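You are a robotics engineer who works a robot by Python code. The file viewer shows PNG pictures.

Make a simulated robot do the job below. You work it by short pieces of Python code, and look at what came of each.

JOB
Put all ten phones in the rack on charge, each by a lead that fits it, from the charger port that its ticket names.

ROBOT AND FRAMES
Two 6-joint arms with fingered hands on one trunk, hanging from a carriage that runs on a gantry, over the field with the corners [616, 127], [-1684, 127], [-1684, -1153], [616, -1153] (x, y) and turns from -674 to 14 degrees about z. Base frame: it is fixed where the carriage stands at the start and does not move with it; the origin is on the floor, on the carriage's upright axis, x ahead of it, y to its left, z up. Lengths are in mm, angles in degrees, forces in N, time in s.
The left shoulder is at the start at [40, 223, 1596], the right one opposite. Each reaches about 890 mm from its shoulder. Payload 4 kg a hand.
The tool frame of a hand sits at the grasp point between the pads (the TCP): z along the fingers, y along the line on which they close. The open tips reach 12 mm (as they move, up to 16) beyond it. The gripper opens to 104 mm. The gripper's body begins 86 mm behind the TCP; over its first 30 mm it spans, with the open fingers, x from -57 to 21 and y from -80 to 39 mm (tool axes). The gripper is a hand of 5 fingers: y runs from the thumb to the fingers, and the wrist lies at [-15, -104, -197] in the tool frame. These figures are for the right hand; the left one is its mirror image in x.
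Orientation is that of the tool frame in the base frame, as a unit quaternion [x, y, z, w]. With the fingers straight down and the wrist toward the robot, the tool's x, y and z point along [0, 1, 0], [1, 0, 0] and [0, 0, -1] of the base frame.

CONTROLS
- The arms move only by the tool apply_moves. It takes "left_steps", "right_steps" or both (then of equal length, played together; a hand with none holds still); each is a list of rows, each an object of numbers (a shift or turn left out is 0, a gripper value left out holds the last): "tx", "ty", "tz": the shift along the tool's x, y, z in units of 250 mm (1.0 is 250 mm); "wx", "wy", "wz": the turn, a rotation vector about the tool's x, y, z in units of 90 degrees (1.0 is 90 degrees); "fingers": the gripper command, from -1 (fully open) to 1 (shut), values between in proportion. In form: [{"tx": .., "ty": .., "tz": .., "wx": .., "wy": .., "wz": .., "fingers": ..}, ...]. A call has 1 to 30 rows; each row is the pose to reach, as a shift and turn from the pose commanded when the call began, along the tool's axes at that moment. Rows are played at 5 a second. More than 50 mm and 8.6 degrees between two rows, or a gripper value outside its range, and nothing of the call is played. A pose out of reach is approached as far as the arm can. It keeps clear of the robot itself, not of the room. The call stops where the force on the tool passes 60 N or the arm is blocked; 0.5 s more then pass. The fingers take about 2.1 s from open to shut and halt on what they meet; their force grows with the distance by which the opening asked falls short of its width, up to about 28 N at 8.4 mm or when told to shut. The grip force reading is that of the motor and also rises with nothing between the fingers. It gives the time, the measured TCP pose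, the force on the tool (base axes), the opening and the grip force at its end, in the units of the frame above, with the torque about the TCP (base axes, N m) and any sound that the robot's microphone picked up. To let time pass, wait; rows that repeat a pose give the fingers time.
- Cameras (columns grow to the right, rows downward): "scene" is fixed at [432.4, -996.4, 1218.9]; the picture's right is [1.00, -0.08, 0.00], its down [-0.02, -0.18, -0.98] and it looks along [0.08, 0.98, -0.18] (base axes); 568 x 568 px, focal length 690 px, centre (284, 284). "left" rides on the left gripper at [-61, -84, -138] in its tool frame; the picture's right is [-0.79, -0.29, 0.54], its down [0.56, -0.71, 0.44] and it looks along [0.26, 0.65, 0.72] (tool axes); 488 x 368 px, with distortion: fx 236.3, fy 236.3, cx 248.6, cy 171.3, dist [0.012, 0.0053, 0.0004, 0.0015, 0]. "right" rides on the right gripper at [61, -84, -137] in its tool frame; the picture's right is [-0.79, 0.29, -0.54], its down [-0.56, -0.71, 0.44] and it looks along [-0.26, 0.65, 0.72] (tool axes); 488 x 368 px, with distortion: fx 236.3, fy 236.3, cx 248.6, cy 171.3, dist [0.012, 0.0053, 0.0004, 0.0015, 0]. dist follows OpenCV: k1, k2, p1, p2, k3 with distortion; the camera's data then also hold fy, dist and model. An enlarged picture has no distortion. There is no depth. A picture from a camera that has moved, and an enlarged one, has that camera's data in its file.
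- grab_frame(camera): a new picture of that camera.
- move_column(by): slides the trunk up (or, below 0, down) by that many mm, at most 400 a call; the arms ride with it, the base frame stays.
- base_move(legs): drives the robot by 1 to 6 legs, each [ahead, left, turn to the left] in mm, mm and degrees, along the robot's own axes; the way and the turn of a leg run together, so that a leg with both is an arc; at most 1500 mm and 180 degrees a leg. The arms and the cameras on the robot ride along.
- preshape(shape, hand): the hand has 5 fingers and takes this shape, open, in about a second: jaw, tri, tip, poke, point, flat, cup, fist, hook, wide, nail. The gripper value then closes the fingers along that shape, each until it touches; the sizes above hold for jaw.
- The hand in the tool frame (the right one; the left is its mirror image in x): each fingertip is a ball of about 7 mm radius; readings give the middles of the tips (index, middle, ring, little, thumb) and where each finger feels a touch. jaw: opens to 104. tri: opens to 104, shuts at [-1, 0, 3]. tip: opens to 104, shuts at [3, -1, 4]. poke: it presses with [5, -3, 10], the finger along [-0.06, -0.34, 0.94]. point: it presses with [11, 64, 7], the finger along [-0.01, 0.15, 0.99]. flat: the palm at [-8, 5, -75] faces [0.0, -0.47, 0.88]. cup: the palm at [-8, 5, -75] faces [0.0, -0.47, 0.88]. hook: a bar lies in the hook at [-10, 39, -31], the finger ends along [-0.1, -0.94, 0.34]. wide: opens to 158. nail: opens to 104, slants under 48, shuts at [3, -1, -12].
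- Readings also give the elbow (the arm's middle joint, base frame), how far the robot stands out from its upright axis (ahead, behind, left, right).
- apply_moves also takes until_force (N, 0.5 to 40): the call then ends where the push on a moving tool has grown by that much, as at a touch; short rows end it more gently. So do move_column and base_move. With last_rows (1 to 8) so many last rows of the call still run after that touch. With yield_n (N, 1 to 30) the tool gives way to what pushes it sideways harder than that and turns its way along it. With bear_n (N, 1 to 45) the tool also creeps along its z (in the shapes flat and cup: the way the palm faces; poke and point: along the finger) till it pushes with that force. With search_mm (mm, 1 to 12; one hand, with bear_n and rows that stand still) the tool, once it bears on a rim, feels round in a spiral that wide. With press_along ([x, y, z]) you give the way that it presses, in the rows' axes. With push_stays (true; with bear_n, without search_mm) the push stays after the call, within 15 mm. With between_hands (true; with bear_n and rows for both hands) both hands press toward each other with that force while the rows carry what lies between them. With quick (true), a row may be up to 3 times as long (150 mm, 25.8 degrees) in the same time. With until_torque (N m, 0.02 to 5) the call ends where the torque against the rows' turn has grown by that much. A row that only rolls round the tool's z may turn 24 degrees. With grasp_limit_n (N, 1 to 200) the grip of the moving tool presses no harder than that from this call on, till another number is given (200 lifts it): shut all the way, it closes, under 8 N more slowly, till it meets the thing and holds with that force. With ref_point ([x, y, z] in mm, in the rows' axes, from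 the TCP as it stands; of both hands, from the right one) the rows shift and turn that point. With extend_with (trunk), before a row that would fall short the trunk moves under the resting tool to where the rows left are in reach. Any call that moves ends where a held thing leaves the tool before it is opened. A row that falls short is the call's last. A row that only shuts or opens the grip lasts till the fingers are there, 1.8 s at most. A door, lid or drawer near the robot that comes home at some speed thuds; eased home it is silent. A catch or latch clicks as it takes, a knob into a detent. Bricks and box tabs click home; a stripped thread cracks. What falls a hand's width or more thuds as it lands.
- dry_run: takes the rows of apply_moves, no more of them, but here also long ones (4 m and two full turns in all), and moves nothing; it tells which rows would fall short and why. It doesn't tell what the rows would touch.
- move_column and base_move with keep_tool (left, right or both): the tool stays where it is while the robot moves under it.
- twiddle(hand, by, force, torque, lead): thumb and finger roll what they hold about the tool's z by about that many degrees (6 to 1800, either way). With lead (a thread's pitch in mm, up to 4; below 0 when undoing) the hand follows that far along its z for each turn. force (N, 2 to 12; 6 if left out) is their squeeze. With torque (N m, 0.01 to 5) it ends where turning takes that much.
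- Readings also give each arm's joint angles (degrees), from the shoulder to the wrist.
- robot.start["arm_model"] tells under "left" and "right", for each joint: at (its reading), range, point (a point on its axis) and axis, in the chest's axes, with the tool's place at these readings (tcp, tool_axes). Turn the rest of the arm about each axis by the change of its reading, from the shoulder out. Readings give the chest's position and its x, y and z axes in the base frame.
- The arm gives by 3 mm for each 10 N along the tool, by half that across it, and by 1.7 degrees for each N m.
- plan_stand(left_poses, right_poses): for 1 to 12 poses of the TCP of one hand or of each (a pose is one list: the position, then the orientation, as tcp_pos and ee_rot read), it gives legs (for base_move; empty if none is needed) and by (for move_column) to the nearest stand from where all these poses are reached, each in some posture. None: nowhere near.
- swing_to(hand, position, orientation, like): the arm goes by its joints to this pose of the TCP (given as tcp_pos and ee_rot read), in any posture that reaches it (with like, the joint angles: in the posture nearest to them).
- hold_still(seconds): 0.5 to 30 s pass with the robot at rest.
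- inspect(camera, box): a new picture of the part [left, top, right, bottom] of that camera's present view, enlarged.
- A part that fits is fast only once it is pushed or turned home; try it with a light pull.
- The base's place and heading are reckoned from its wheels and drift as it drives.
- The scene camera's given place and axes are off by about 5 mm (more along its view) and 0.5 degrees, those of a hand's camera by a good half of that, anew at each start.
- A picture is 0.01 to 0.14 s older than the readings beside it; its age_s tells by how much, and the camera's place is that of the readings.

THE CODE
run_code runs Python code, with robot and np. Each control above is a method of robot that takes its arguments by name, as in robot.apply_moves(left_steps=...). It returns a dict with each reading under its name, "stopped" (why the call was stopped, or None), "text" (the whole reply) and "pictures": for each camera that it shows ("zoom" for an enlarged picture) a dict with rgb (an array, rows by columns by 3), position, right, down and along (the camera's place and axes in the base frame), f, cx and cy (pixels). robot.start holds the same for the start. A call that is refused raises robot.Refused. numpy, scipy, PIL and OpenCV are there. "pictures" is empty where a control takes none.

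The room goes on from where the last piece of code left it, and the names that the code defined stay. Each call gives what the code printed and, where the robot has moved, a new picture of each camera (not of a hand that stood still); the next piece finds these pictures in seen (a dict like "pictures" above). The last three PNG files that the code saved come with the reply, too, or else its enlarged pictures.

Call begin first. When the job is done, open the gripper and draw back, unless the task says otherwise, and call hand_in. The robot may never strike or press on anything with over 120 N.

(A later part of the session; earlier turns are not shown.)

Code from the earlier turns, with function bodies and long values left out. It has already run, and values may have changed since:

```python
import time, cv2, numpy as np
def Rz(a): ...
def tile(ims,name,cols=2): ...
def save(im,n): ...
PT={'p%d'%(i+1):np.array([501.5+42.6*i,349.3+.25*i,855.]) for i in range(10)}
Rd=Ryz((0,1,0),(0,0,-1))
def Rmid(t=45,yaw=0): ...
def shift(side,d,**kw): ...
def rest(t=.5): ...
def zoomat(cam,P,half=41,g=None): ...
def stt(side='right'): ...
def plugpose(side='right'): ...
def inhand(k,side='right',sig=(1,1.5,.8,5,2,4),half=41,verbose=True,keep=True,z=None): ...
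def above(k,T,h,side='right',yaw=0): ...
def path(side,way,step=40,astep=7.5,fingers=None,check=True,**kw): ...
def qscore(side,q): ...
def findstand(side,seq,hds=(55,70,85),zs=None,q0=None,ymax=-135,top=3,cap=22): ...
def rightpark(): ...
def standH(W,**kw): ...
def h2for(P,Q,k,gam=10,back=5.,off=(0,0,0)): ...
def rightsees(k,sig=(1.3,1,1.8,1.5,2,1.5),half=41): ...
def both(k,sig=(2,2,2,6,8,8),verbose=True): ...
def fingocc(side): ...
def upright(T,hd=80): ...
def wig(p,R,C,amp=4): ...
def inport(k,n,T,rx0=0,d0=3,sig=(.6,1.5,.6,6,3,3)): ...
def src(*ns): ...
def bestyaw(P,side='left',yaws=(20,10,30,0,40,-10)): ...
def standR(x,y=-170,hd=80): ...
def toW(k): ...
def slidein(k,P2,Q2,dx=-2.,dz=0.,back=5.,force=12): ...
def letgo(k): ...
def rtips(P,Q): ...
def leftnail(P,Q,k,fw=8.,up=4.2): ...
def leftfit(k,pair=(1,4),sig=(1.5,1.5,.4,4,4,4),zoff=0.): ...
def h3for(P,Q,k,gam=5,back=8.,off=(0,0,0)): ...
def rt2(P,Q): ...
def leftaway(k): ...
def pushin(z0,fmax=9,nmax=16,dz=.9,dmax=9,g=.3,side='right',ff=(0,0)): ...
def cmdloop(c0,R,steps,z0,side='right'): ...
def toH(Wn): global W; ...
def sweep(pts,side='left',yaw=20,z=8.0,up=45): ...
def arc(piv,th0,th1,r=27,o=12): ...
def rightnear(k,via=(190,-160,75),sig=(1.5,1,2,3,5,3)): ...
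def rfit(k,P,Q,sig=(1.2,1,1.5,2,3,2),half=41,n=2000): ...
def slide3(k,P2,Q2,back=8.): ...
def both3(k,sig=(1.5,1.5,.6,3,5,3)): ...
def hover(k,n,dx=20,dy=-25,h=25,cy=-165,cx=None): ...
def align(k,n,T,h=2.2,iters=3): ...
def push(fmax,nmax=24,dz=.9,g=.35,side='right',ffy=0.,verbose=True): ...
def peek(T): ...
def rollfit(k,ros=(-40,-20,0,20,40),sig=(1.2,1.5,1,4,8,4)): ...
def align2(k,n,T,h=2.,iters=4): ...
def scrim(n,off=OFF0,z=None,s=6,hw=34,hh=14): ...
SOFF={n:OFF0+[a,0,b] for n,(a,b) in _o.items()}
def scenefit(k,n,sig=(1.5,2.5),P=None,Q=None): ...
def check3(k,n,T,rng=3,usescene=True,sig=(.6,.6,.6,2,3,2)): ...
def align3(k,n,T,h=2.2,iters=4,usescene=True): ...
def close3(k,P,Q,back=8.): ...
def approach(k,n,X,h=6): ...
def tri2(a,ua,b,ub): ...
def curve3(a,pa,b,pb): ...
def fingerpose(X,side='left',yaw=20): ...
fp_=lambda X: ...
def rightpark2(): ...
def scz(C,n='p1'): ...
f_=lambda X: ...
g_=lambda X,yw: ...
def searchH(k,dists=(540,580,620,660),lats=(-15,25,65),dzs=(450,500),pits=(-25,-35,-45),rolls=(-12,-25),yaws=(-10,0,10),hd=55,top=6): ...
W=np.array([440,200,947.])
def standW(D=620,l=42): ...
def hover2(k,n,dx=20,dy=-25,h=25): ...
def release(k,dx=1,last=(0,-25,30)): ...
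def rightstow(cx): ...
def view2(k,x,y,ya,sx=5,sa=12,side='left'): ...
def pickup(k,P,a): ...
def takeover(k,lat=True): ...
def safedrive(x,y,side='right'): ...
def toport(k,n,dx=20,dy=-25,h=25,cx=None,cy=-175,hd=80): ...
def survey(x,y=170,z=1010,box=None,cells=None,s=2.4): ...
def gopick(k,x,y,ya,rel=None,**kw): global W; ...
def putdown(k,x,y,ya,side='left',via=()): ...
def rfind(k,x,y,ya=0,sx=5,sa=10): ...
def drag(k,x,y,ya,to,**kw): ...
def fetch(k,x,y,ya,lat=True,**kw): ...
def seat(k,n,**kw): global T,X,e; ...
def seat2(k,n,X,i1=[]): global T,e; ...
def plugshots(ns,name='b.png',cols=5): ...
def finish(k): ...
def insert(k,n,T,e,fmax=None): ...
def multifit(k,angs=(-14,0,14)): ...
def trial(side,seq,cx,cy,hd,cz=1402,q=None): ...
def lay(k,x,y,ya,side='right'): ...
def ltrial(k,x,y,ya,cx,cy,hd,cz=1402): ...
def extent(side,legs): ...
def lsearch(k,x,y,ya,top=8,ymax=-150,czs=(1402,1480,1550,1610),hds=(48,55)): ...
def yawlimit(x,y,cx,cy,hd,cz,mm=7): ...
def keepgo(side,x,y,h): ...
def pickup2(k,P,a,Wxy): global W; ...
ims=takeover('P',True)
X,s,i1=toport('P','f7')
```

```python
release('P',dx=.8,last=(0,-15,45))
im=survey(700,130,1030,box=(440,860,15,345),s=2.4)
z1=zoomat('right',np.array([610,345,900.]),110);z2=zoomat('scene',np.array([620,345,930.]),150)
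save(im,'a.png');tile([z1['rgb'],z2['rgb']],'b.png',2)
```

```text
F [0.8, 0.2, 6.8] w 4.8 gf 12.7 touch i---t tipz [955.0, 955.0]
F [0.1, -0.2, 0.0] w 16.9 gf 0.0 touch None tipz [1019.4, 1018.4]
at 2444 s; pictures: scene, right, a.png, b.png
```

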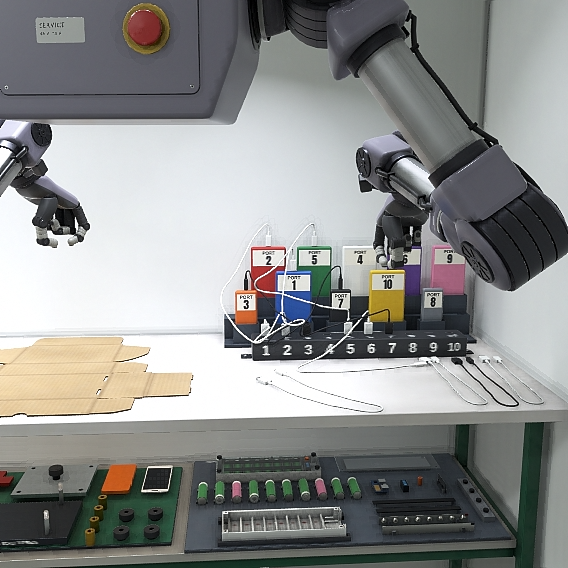

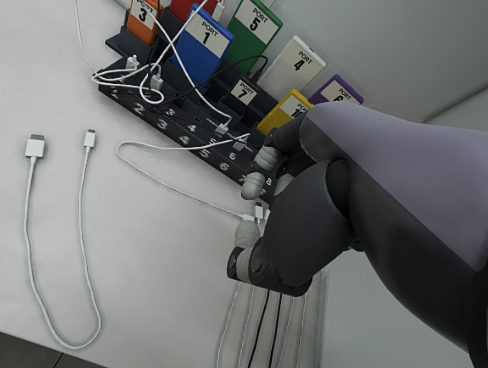

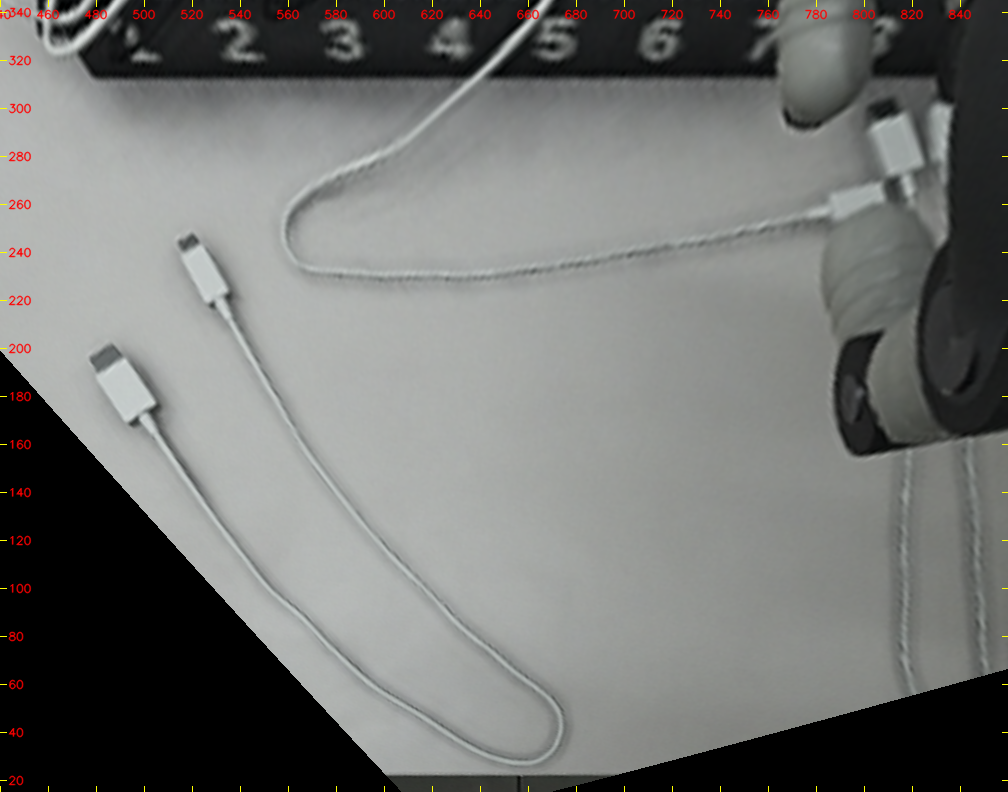

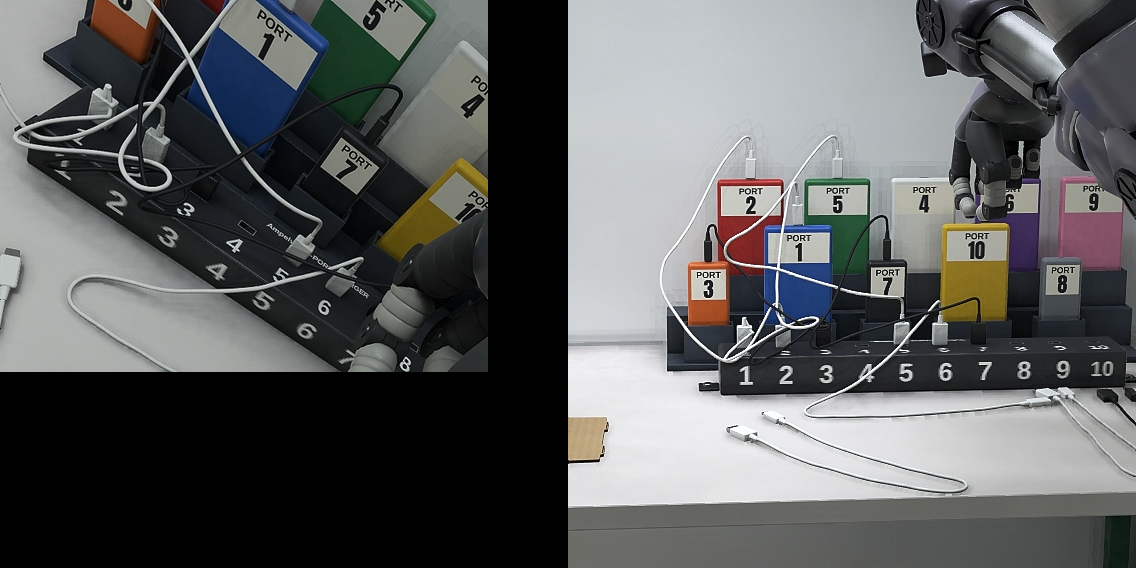

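```python
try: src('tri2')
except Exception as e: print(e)
path('right',[(np.array([690,250,1020.]),Rd)]);rest()
zA=zoomat('right',np.array([628,345,900.]),75);zB=zoomat('scene',np.array([628,345,900.]),48)
print(zA['rgb'].shape,zB['rgb'].shape)
def grid(z,sc=2,st=50):
    im=cv2.resize(z['rgb'],None,fx=sc,fy=sc,interpolation=cv2.INTER_CUBIC).copy()
    for u in range(0,z['rgb'].shape[1],st): cv2.line(im,(u*sc,0),(u*sc,10),(255,255,0),1);cv2.putText(im,str(u),(u*sc+2,22),0,.45,(255,0,0),1)
    for v in range(0,z['rgb'].shape[0],st): cv2.line(im,(0,v*sc),(10,v*sc),(255,255,0),1);cv2.putText(im,str(v),(12,v*sc+5),0,.45,(255,0,0),1)
    return im
save(grid(zA),'a.png');save(grid(zB),'b.png')
```

```text
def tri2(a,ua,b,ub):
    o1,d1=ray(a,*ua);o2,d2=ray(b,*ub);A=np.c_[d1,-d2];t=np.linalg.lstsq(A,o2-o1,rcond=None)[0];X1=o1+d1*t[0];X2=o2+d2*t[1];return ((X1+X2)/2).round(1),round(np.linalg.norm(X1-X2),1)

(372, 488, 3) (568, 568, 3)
at 2445 s; pictures: scene, right, a.png, b.png
```

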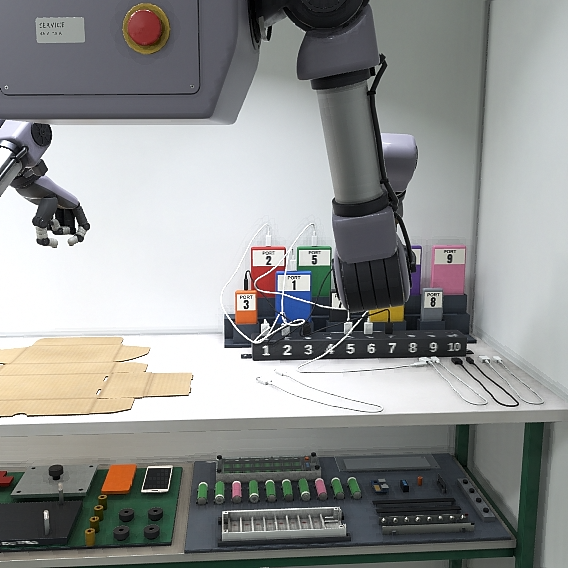

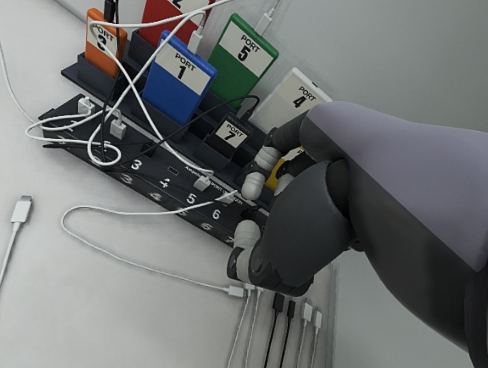

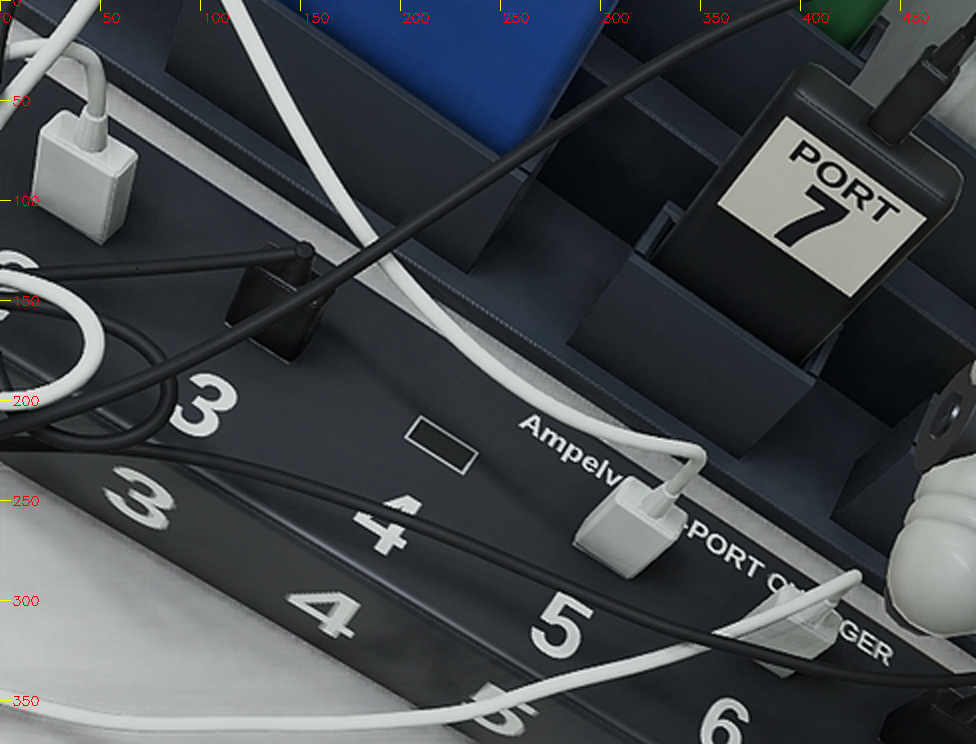

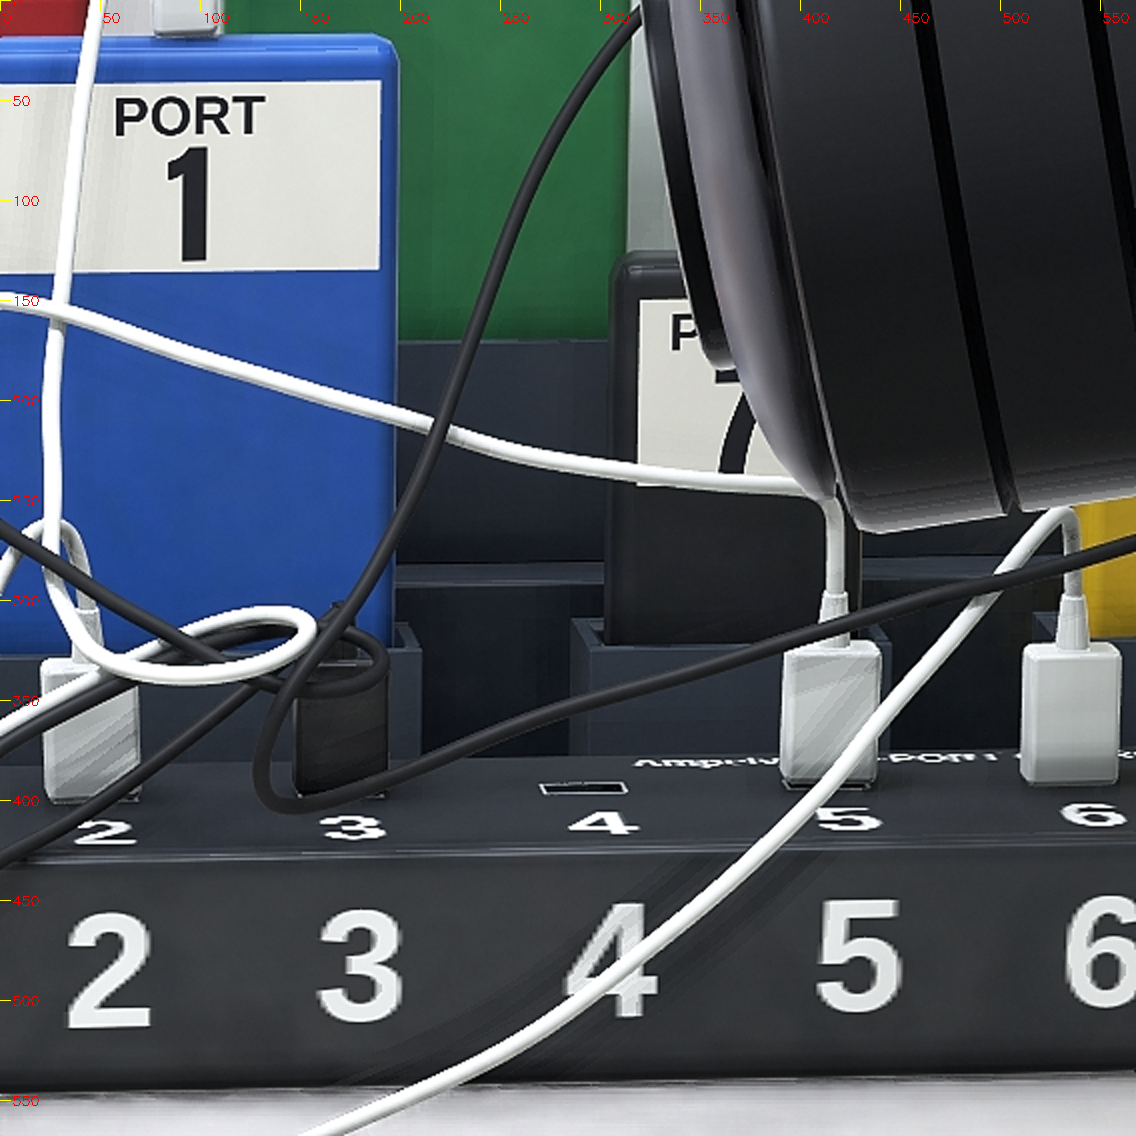

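```python
def cord3(zA,pa,zB,pb):
    pa=np.array(pa,float);t=np.r_[0,np.cumsum(np.linalg.norm(np.diff(pa,axis=0),axis=1))];u=np.linspace(0,t[-1],300);A=np.c_[np.interp(u,t,pa[:,0]),np.interp(u,t,pa[:,1])]
    for b in pb:
        r=[tri2(zA,a,zB,b) for a in A];j=int(np.argmin([x[1] for x in r]));print(b,r[j])
zB2=dict(zB);zB2['position']=np.array(zB['position'])-SOFF['p4']
print('white');cord3(zA,[(117,0),(150,65),(187,122),(225,165),(265,200),(305,216),(347,226)],zB2,[(100,175),(160,195),(220,215),(300,238),(350,241),(400,242)])
print('black low');cord3(zA,[(0,222),(80,226),(150,244),(200,259),(280,290),(360,320),(430,337),(488,341)],zB2,[(150,403),(200,392),(260,362),(300,348),(350,335),(430,310),(500,291)])
print('black up');cord3(zA,[(0,217),(80,186),(187,127),(260,77),(330,33),(395,0)],zB2,[(145,350),(185,285),(220,215),(250,120),(285,50)])
```

```text
white
(100, 175) (array([561.5, 352.5, 939.5]), np.float64(0.1))
(160, 195) (array([580.9, 342.4, 934.3]), np.float64(0.0))
(220, 215) (array([600.5, 335.7, 928.5]), np.float64(0.1))
(300, 238) (array([627.4, 333.5, 920.6]), np.float64(0.0))
(350, 241) (array([644.5, 334.6, 919. ]), np.float64(0.2))
(400, 242) (array([663.2, 343.3, 916.4]), np.float64(0.1))
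black low
(150, 403) (array([572.8, 298. , 874. ]), np.float64(0.2))
(200, 392) (array([590.9, 309.8, 874.2]), np.float64(0.0))
(260, 362) (array([611.3, 312.2, 883.4]), np.float64(0.0))
(300, 348) (array([625. , 314.5, 887.3]), np.float64(0.1))
(350, 335) (array([642.2, 316.9, 890.8]), np.float64(0.1))
(430, 310) (array([669.5, 318.8, 898.4]), np.float64(0.2))
(500, 291) (array([693.4, 321.3, 903.9]), np.float64(0.2))
black up
(145, 350) (array([570.7, 287.2, 894.4]), np.float64(1.5))
(185, 285) (array([583.8, 294.4, 914.4]), np.float64(0.1))
(220, 215) (array([597.9, 315.7, 932.9]), np.float64(0.0))
(250, 120) (array([605.7, 301.9, 967.5]), np.float64(0.0))
(285, 50) (array([627.8, 376.2, 977.3]), np.float64(0.0))
at 2445 s; pictures: none, as the robot has not moved
```

```python
path('right',[(np.array([700,130,1020.]),Rd)])
ims=fetch('A',492,184,35)
tile(ims,'a.png',3)
```

```text
A [491.6 180.7 824.4] 34.7 0.62
F [0.4, -0.4, 0.6] w 24.6 gf 0.1 touch ----t tipz [827.8, 828.0]
F [-1.1, -0.4, 3.5] w 12.4 gf 4.9 touch i---t tipz [827.9, 828.8]
F [-0.1, -0.2, 0.4] w 10.6 gf 11.5 touch i---t tipz [843.2, 843.1]
F [0.0, -0.1, 0.6] w 10.5 gf 12.4 touch i---t tipz [947.2, 936.3]
fit 0.54 moved [-0.75  2.02 -1.29 -1.04  2.37 -2.51] sd [0.3 0.2 0.4 0.4 0.7 0.2] tips in plug [13.4  4.5  5.1] [-14.2   4.6   4. ]
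R 0.54 [ 0.04  0.52  0.44  1.06 -2.02  2.17] rtips [[41.2, -23.9, 14.2], [38.2, -24.4, -18.4]]
R 0.49 [ 0.18  0.7   0.03  0.36 -2.47  0.24] rtips [[2.4, -8.1, 17.6], [-0.7, -8.3, -15.0]]
F [0.3, -0.8, 0.0] w 2.5 gf 20.0 touch i---t tipz [949.6, 935.9]
[[0.2, -8.3, 7.3], [0.8, -8.4, -10.2]]
L 0.63 [ 1.73 -0.67 -0.14 -1.86  5.39  0.37] R 0.59 [-0.97  0.21  0.4  -0.   -1.31 -0.49] rtips [[-1.0, -8.2, 7.4], [0.8, -7.6, -9.9]]
at 2481 s; pictures: scene, right, left, a.png
```

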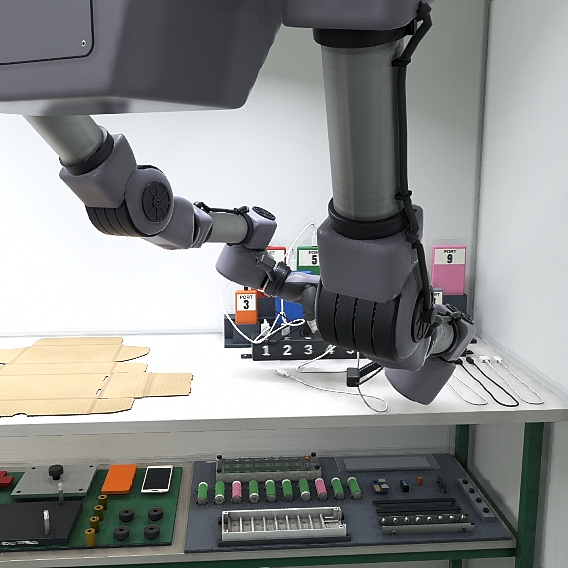

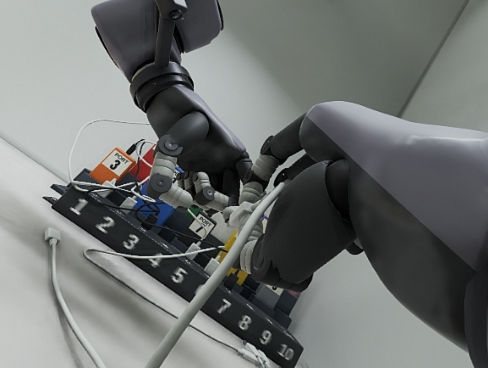

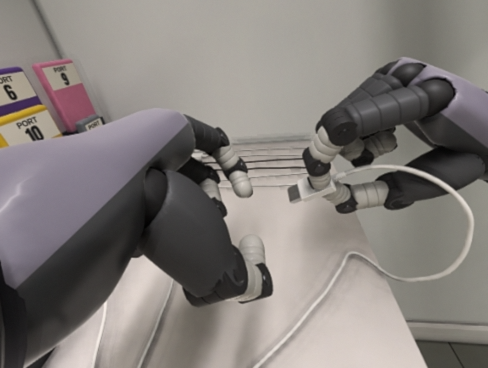

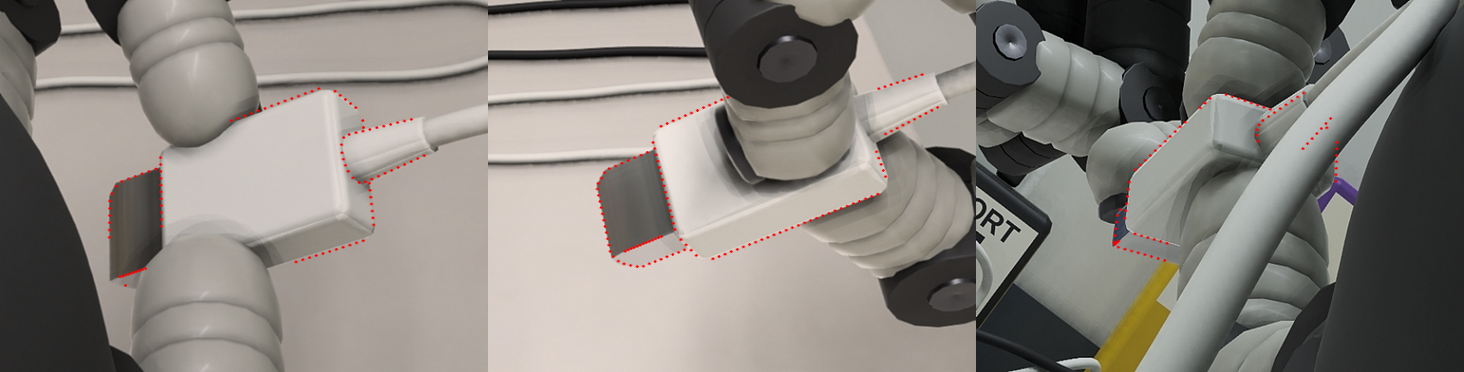

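```python
X,s,i1=toport('A','p4',dx=18,dy=-75,h=38)
tile(i1,'a.png',2)
```

```text
F [0.5, -0.4, 0.0] w 2.0 gf 20.2 touch i---t tipz [928.8, 927.4]
fit 0.57 moved [ 0.44  0.28 -0.17 -0.6   0.15 -1.46] sd [0.2 0.5 0.3 0.2 0.8 0.3] tips in plug [-1.2 -8.6  7.5] [  1.5  -7.  -10.1]
[628.   350.74 861.7 ] 0.78 [ 0.05 -0.45  0.  ] [2.9, 5.0, 0.0, 101.3, 7.8, -63.8, 5.5]
at 2503 s; pictures: scene, right, left, a.png
```

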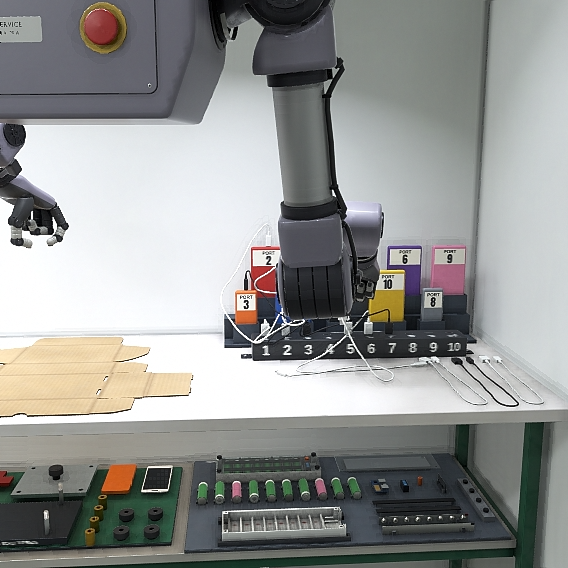

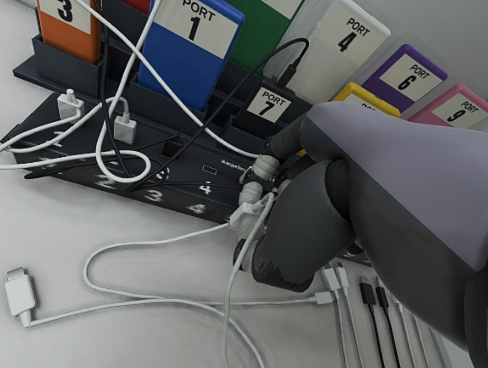

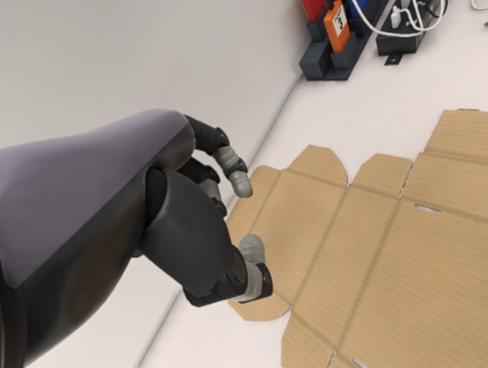

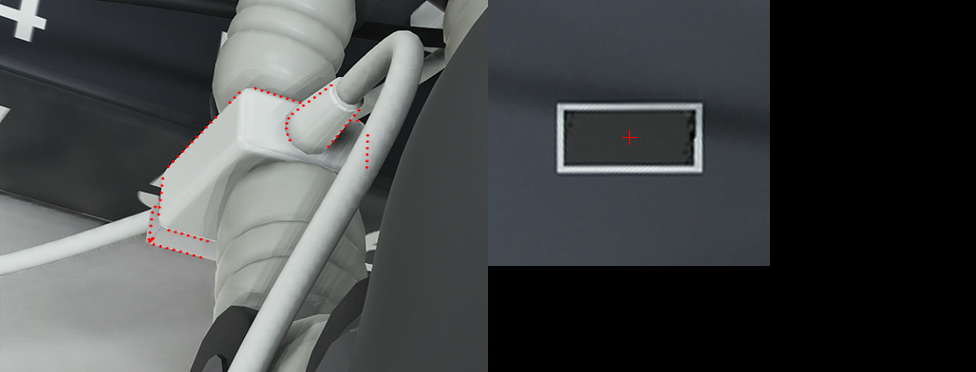

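```python
way=[above('A',np.array([634,305,861.7]),32),above('A',np.array([631,320,861.7]),30),above('A',np.array([630,330,861.7]),17),above('A',X,10)]
r=path('right',way,step=5,until_force=3);rest();stt('right');print(r['stopped'])
z,im=inhand('A',sig=(.7,.7,.7,3,3,2))
z2=zoomat('scene',np.array([628,345,900.]),48);z3=zoomat('right',X,80)
tile([im,z3['rgb'],z2['rgb']],'a.png',3)
```

```text
F [0.0, 0.1, 0.2] w 1.9 gf 20.0 touch i---t tipz [900.5, 898.9]
None
fit 0.68 moved [ 0.03  0.03  0.02 -0.05 -0.35 -0.26] sd [0.2 0.5 0.3 0.2 0.8 0.3] tips in plug [-1.2 -8.6  7.5] [  1.4  -7.  -10.1]
at 2508 s; pictures: scene, right, a.png
```

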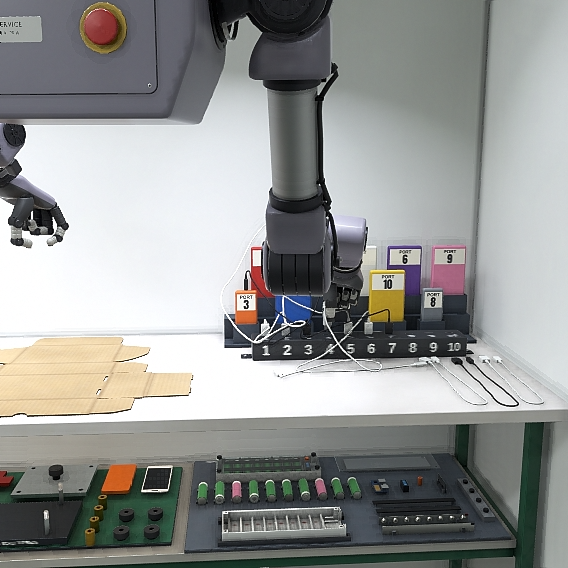

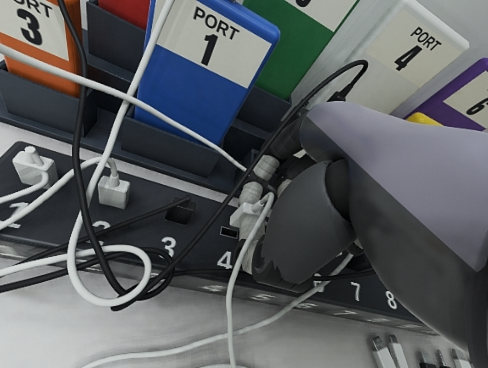

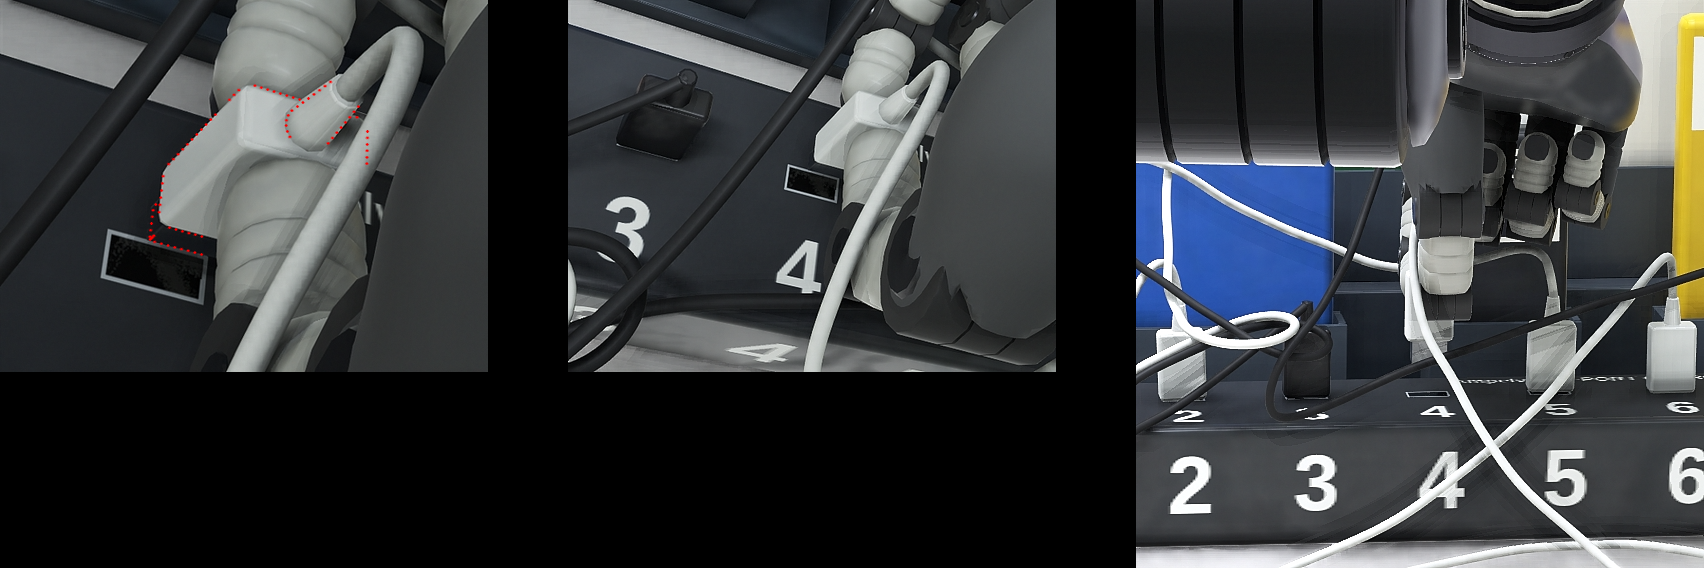

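```python
T,e,ims=align3('A','p4',X);tile(ims,'a.png',2)
```

```text
scene 0.62 dx -0.2 h 10.2 est h 9.9 tilt y 0.8
  hand: plug 0.69 rim 1.10 vis 0.61 T-PT [-0.   0.4 -0.3] e [ 0.3 -0.4 10.2] tilt [-0.  -0.3  0.5]
scene 0.52 dx -1.6 h 3.1 est h 1.9 tilt y 1.4
  hand: plug 0.68 rim 0.87 vis 0.42 T-PT [ 0.8  0.1 -1.3] e [-1.1  0.1  3.1] tilt [-0.1  0.4 -0.6]
scene 0.45 dx 1.3 h 2.0 est h 1.1 tilt y -0.5
  hand: plug 0.69 rim 0.99 vis 0.51 T-PT [-0.1  0.  -0.9] e [1.2 0.3 2. ] tilt [-0.2 -0.1  0.9]
scene 0.48 dx -0.4 h 1.7 est h 1.1 tilt y 1.0
  hand: plug 0.68 rim 0.90 vis 0.43 T-PT [ 0.3  0.4 -0.6] e [-0.4 -0.3  1.7] tilt [ 0.1  0.1 -0.8]
at 2513 s; pictures: scene, right, a.png
```

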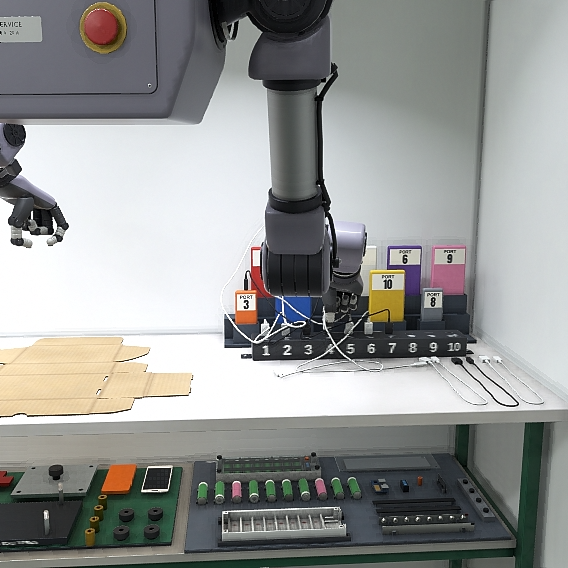

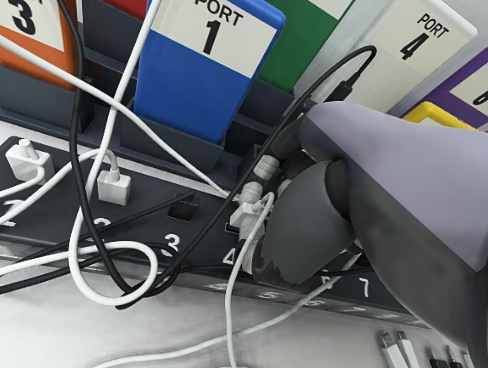

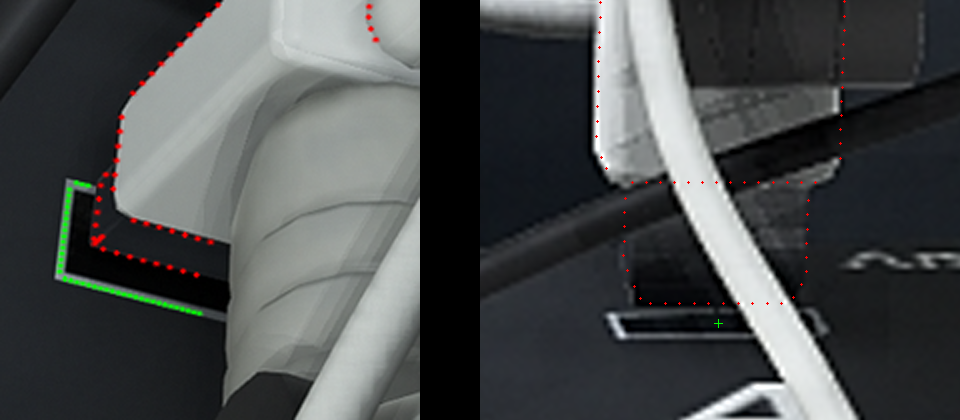

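```python
ok,i2=insert('A','p4',T,e);tile(i2,'a.png',2);print(ok)
```

```text
scene 0.44 dx 0.0 h -3.6 est h -7.9 tilt y 0.3
   >> heard: snap
0.9/1.6:(-0,0,6.5) 1.8/1.9:(-0,-1,8.3) 2.7/2.6:(-0,-0,9.4) 3.6/1.5:(-2,-4,11.5) 4.5/1.5:(-1,-2,11.4) 5.4/3.8:(0,-1,12.3) 6.3/4.0:(-2,-3,13.7) 7.2/3.3:(-1,0,13.6) 8.1/3.5:(-1,-0,13.7) 9.0/4.7:(-1,-0,11.3) | lat [-1.4 -2.7] gf 19.8
True
at 2530 s; pictures: scene, right, a.png
```

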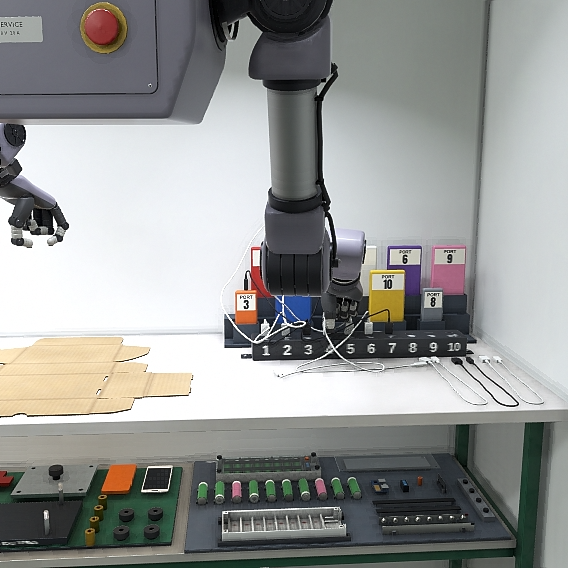

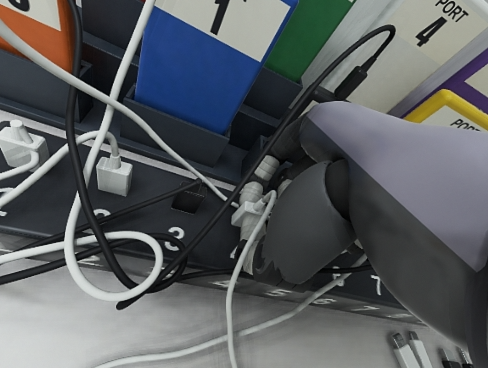

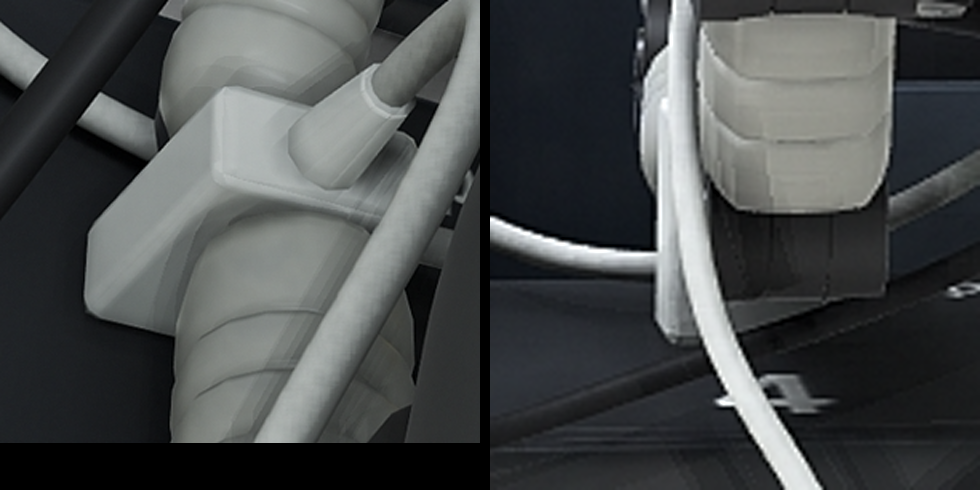

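```python
release('A',dx=.8,last=(4,-20,35))
r=shift('right',[15,-50,40],step=8,until_force=3);print(r['stopped'])
im=survey(700,130,1010,box=(440,860,15,345),s=2.4)
z1=zoomat('right',np.array([610,345,900.]),110);z2=zoomat('scene',np.array([640,345,900.]),150)
save(im,'a.png');tile([z1['rgb'],z2['rgb']],'b.png',2)
```

```text
F [2.3, 3.7, 3.9] w 2.3 gf 19.4 touch i---t tipz [877.2, 877.3]
F [-0.1, 1.3, 0.3] w 16.7 gf 0.1 touch None tipz [932.0, 931.2]
None
at 2545 s; pictures: scene, right, a.png, b.png
```

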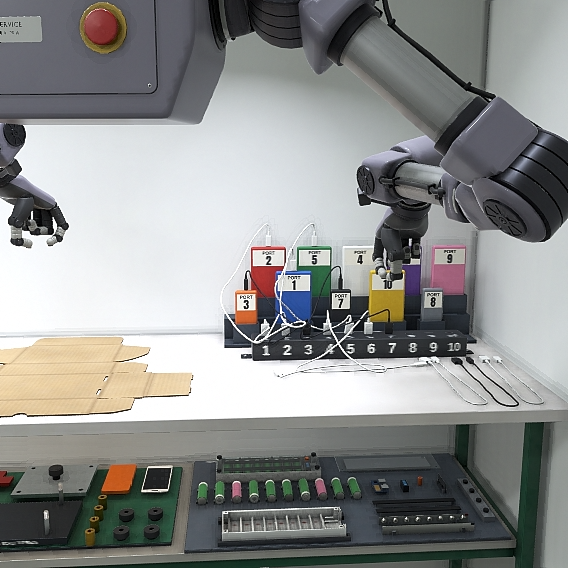

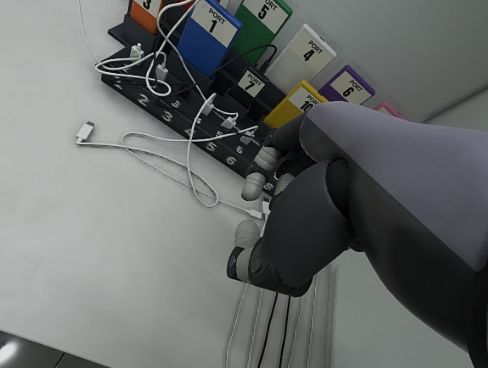

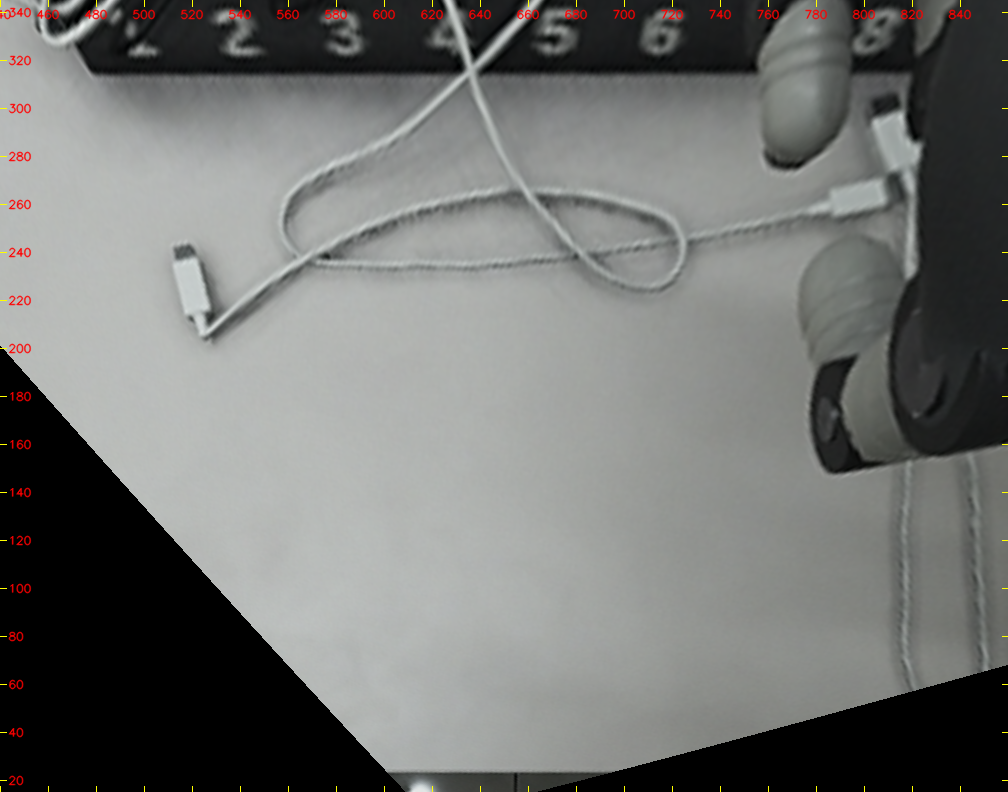

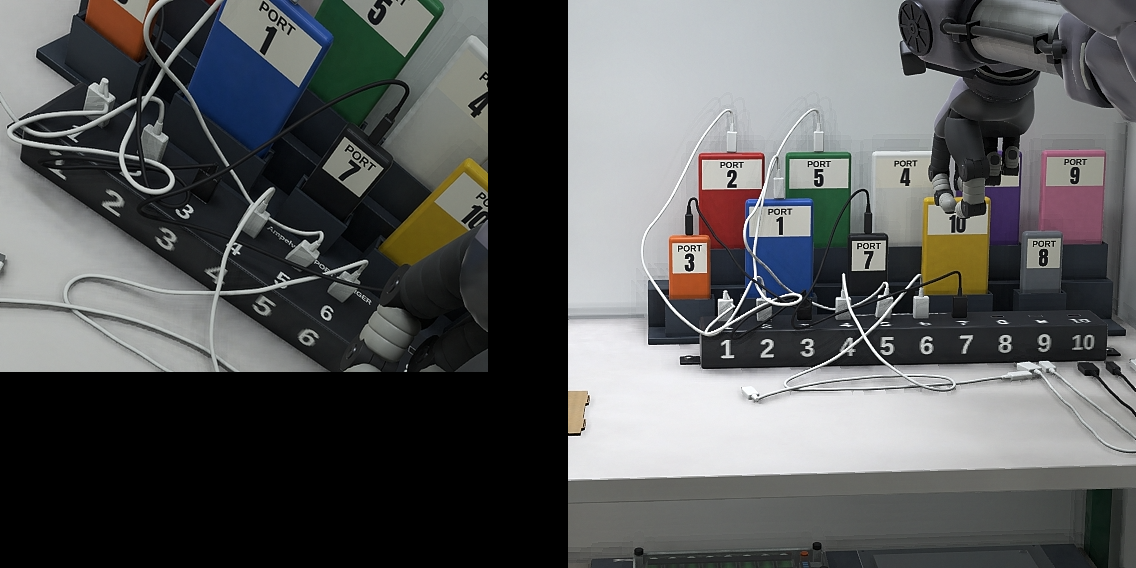

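```python
P,a,s,i0=gopick('C',519,225,15);save(i0,'a.png')
```

```text
C [519.1 224.5 823.6] 13.6 0.73
at 2554 s; pictures: scene, right, left, a.png
```

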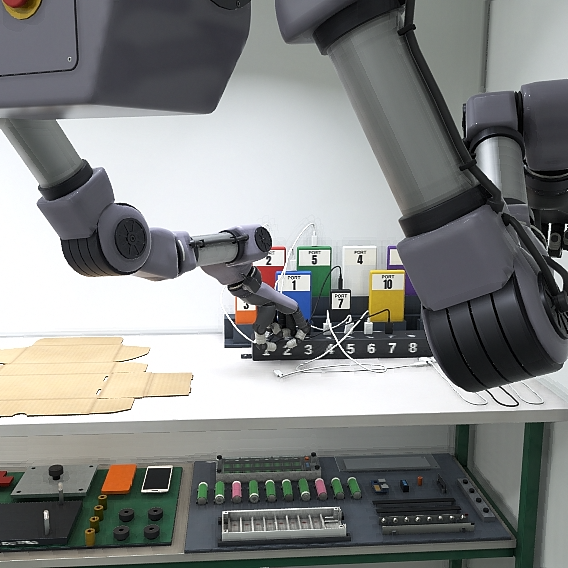

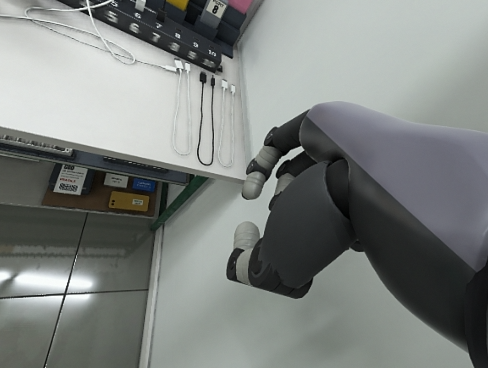

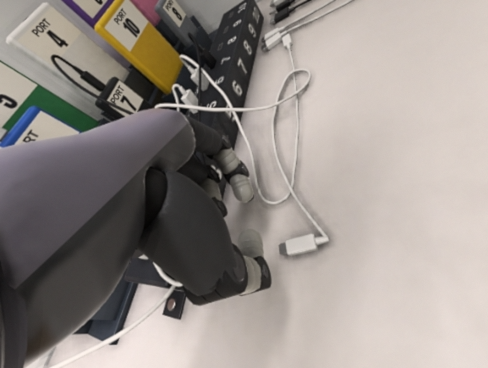

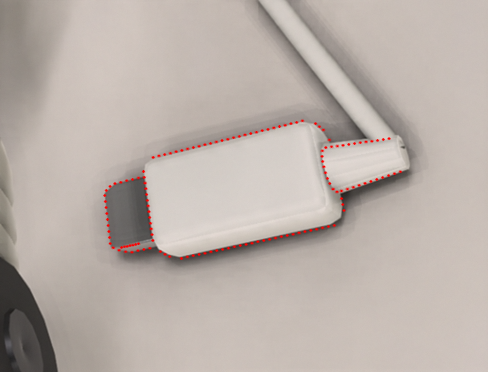

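```python
s,i1=pickup('C',P,a);save(i1,'a.png');print(W)
```

```text
F [-0.2, 0.4, 0.3] w 21.7 gf 0.0 touch ----t tipz [829.1, 827.3]
F [-1.4, -1.9, 4.8] w 8.4 gf 4.1 touch i---t tipz [827.8, 827.4]
F [-0.3, -0.4, 0.5] w 6.6 gf 8.9 touch i---t tipz [843.7, 843.3]
F [-0.2, -0.4, 0.0] w 5.8 gf 9.4 touch i---t tipz [943.3, 934.3]
fit 0.42 moved [-0.78  0.88 -0.97  0.8  11.8  -2.81] sd [0.3 0.3 0.6 0.5 1.6 0.4] tips in plug [9.6 8.1 7.5] [-11.    9.1   3. ]
[620.29 165.81 941.4 ]
at 2565 s; pictures: scene, left, a.png
```

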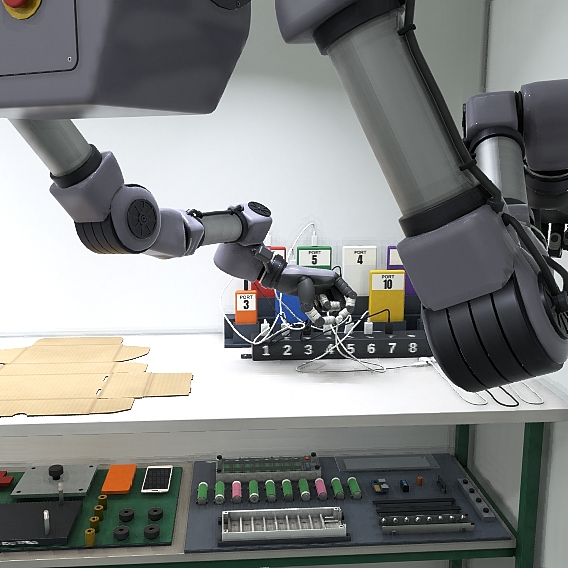

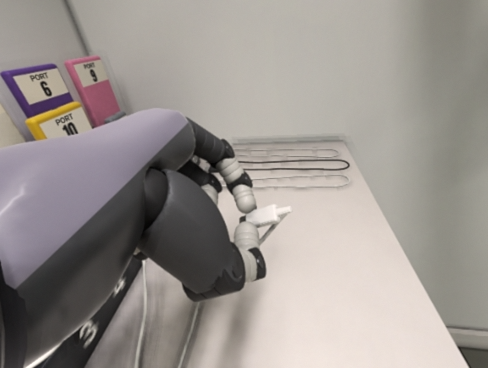

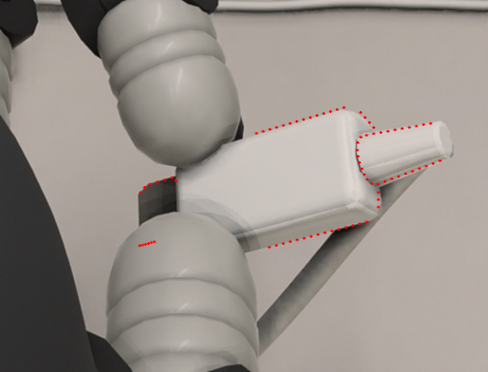

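```python
k='C';P,Q=plugpose('left');vx=min(170,885-W[0])
path('right',[(W+(vx,-170,80),Rz(-15+(170-vx)*.2)@Rmid(35)),h3for(P,Q,k,off=(45,-60,0))]);rest()
zA=zoomat('right',P+[0,0,-25],70);zB=zoomat('scene',P+[0,0,-25],48);zL=zoomat('left',P+[0,0,-15],70)
tile([zA['rgb'],zL['rgb'],zB['rgb']],'a.png',3)
```

```text
at 2568 s; pictures: scene, right, a.png
```

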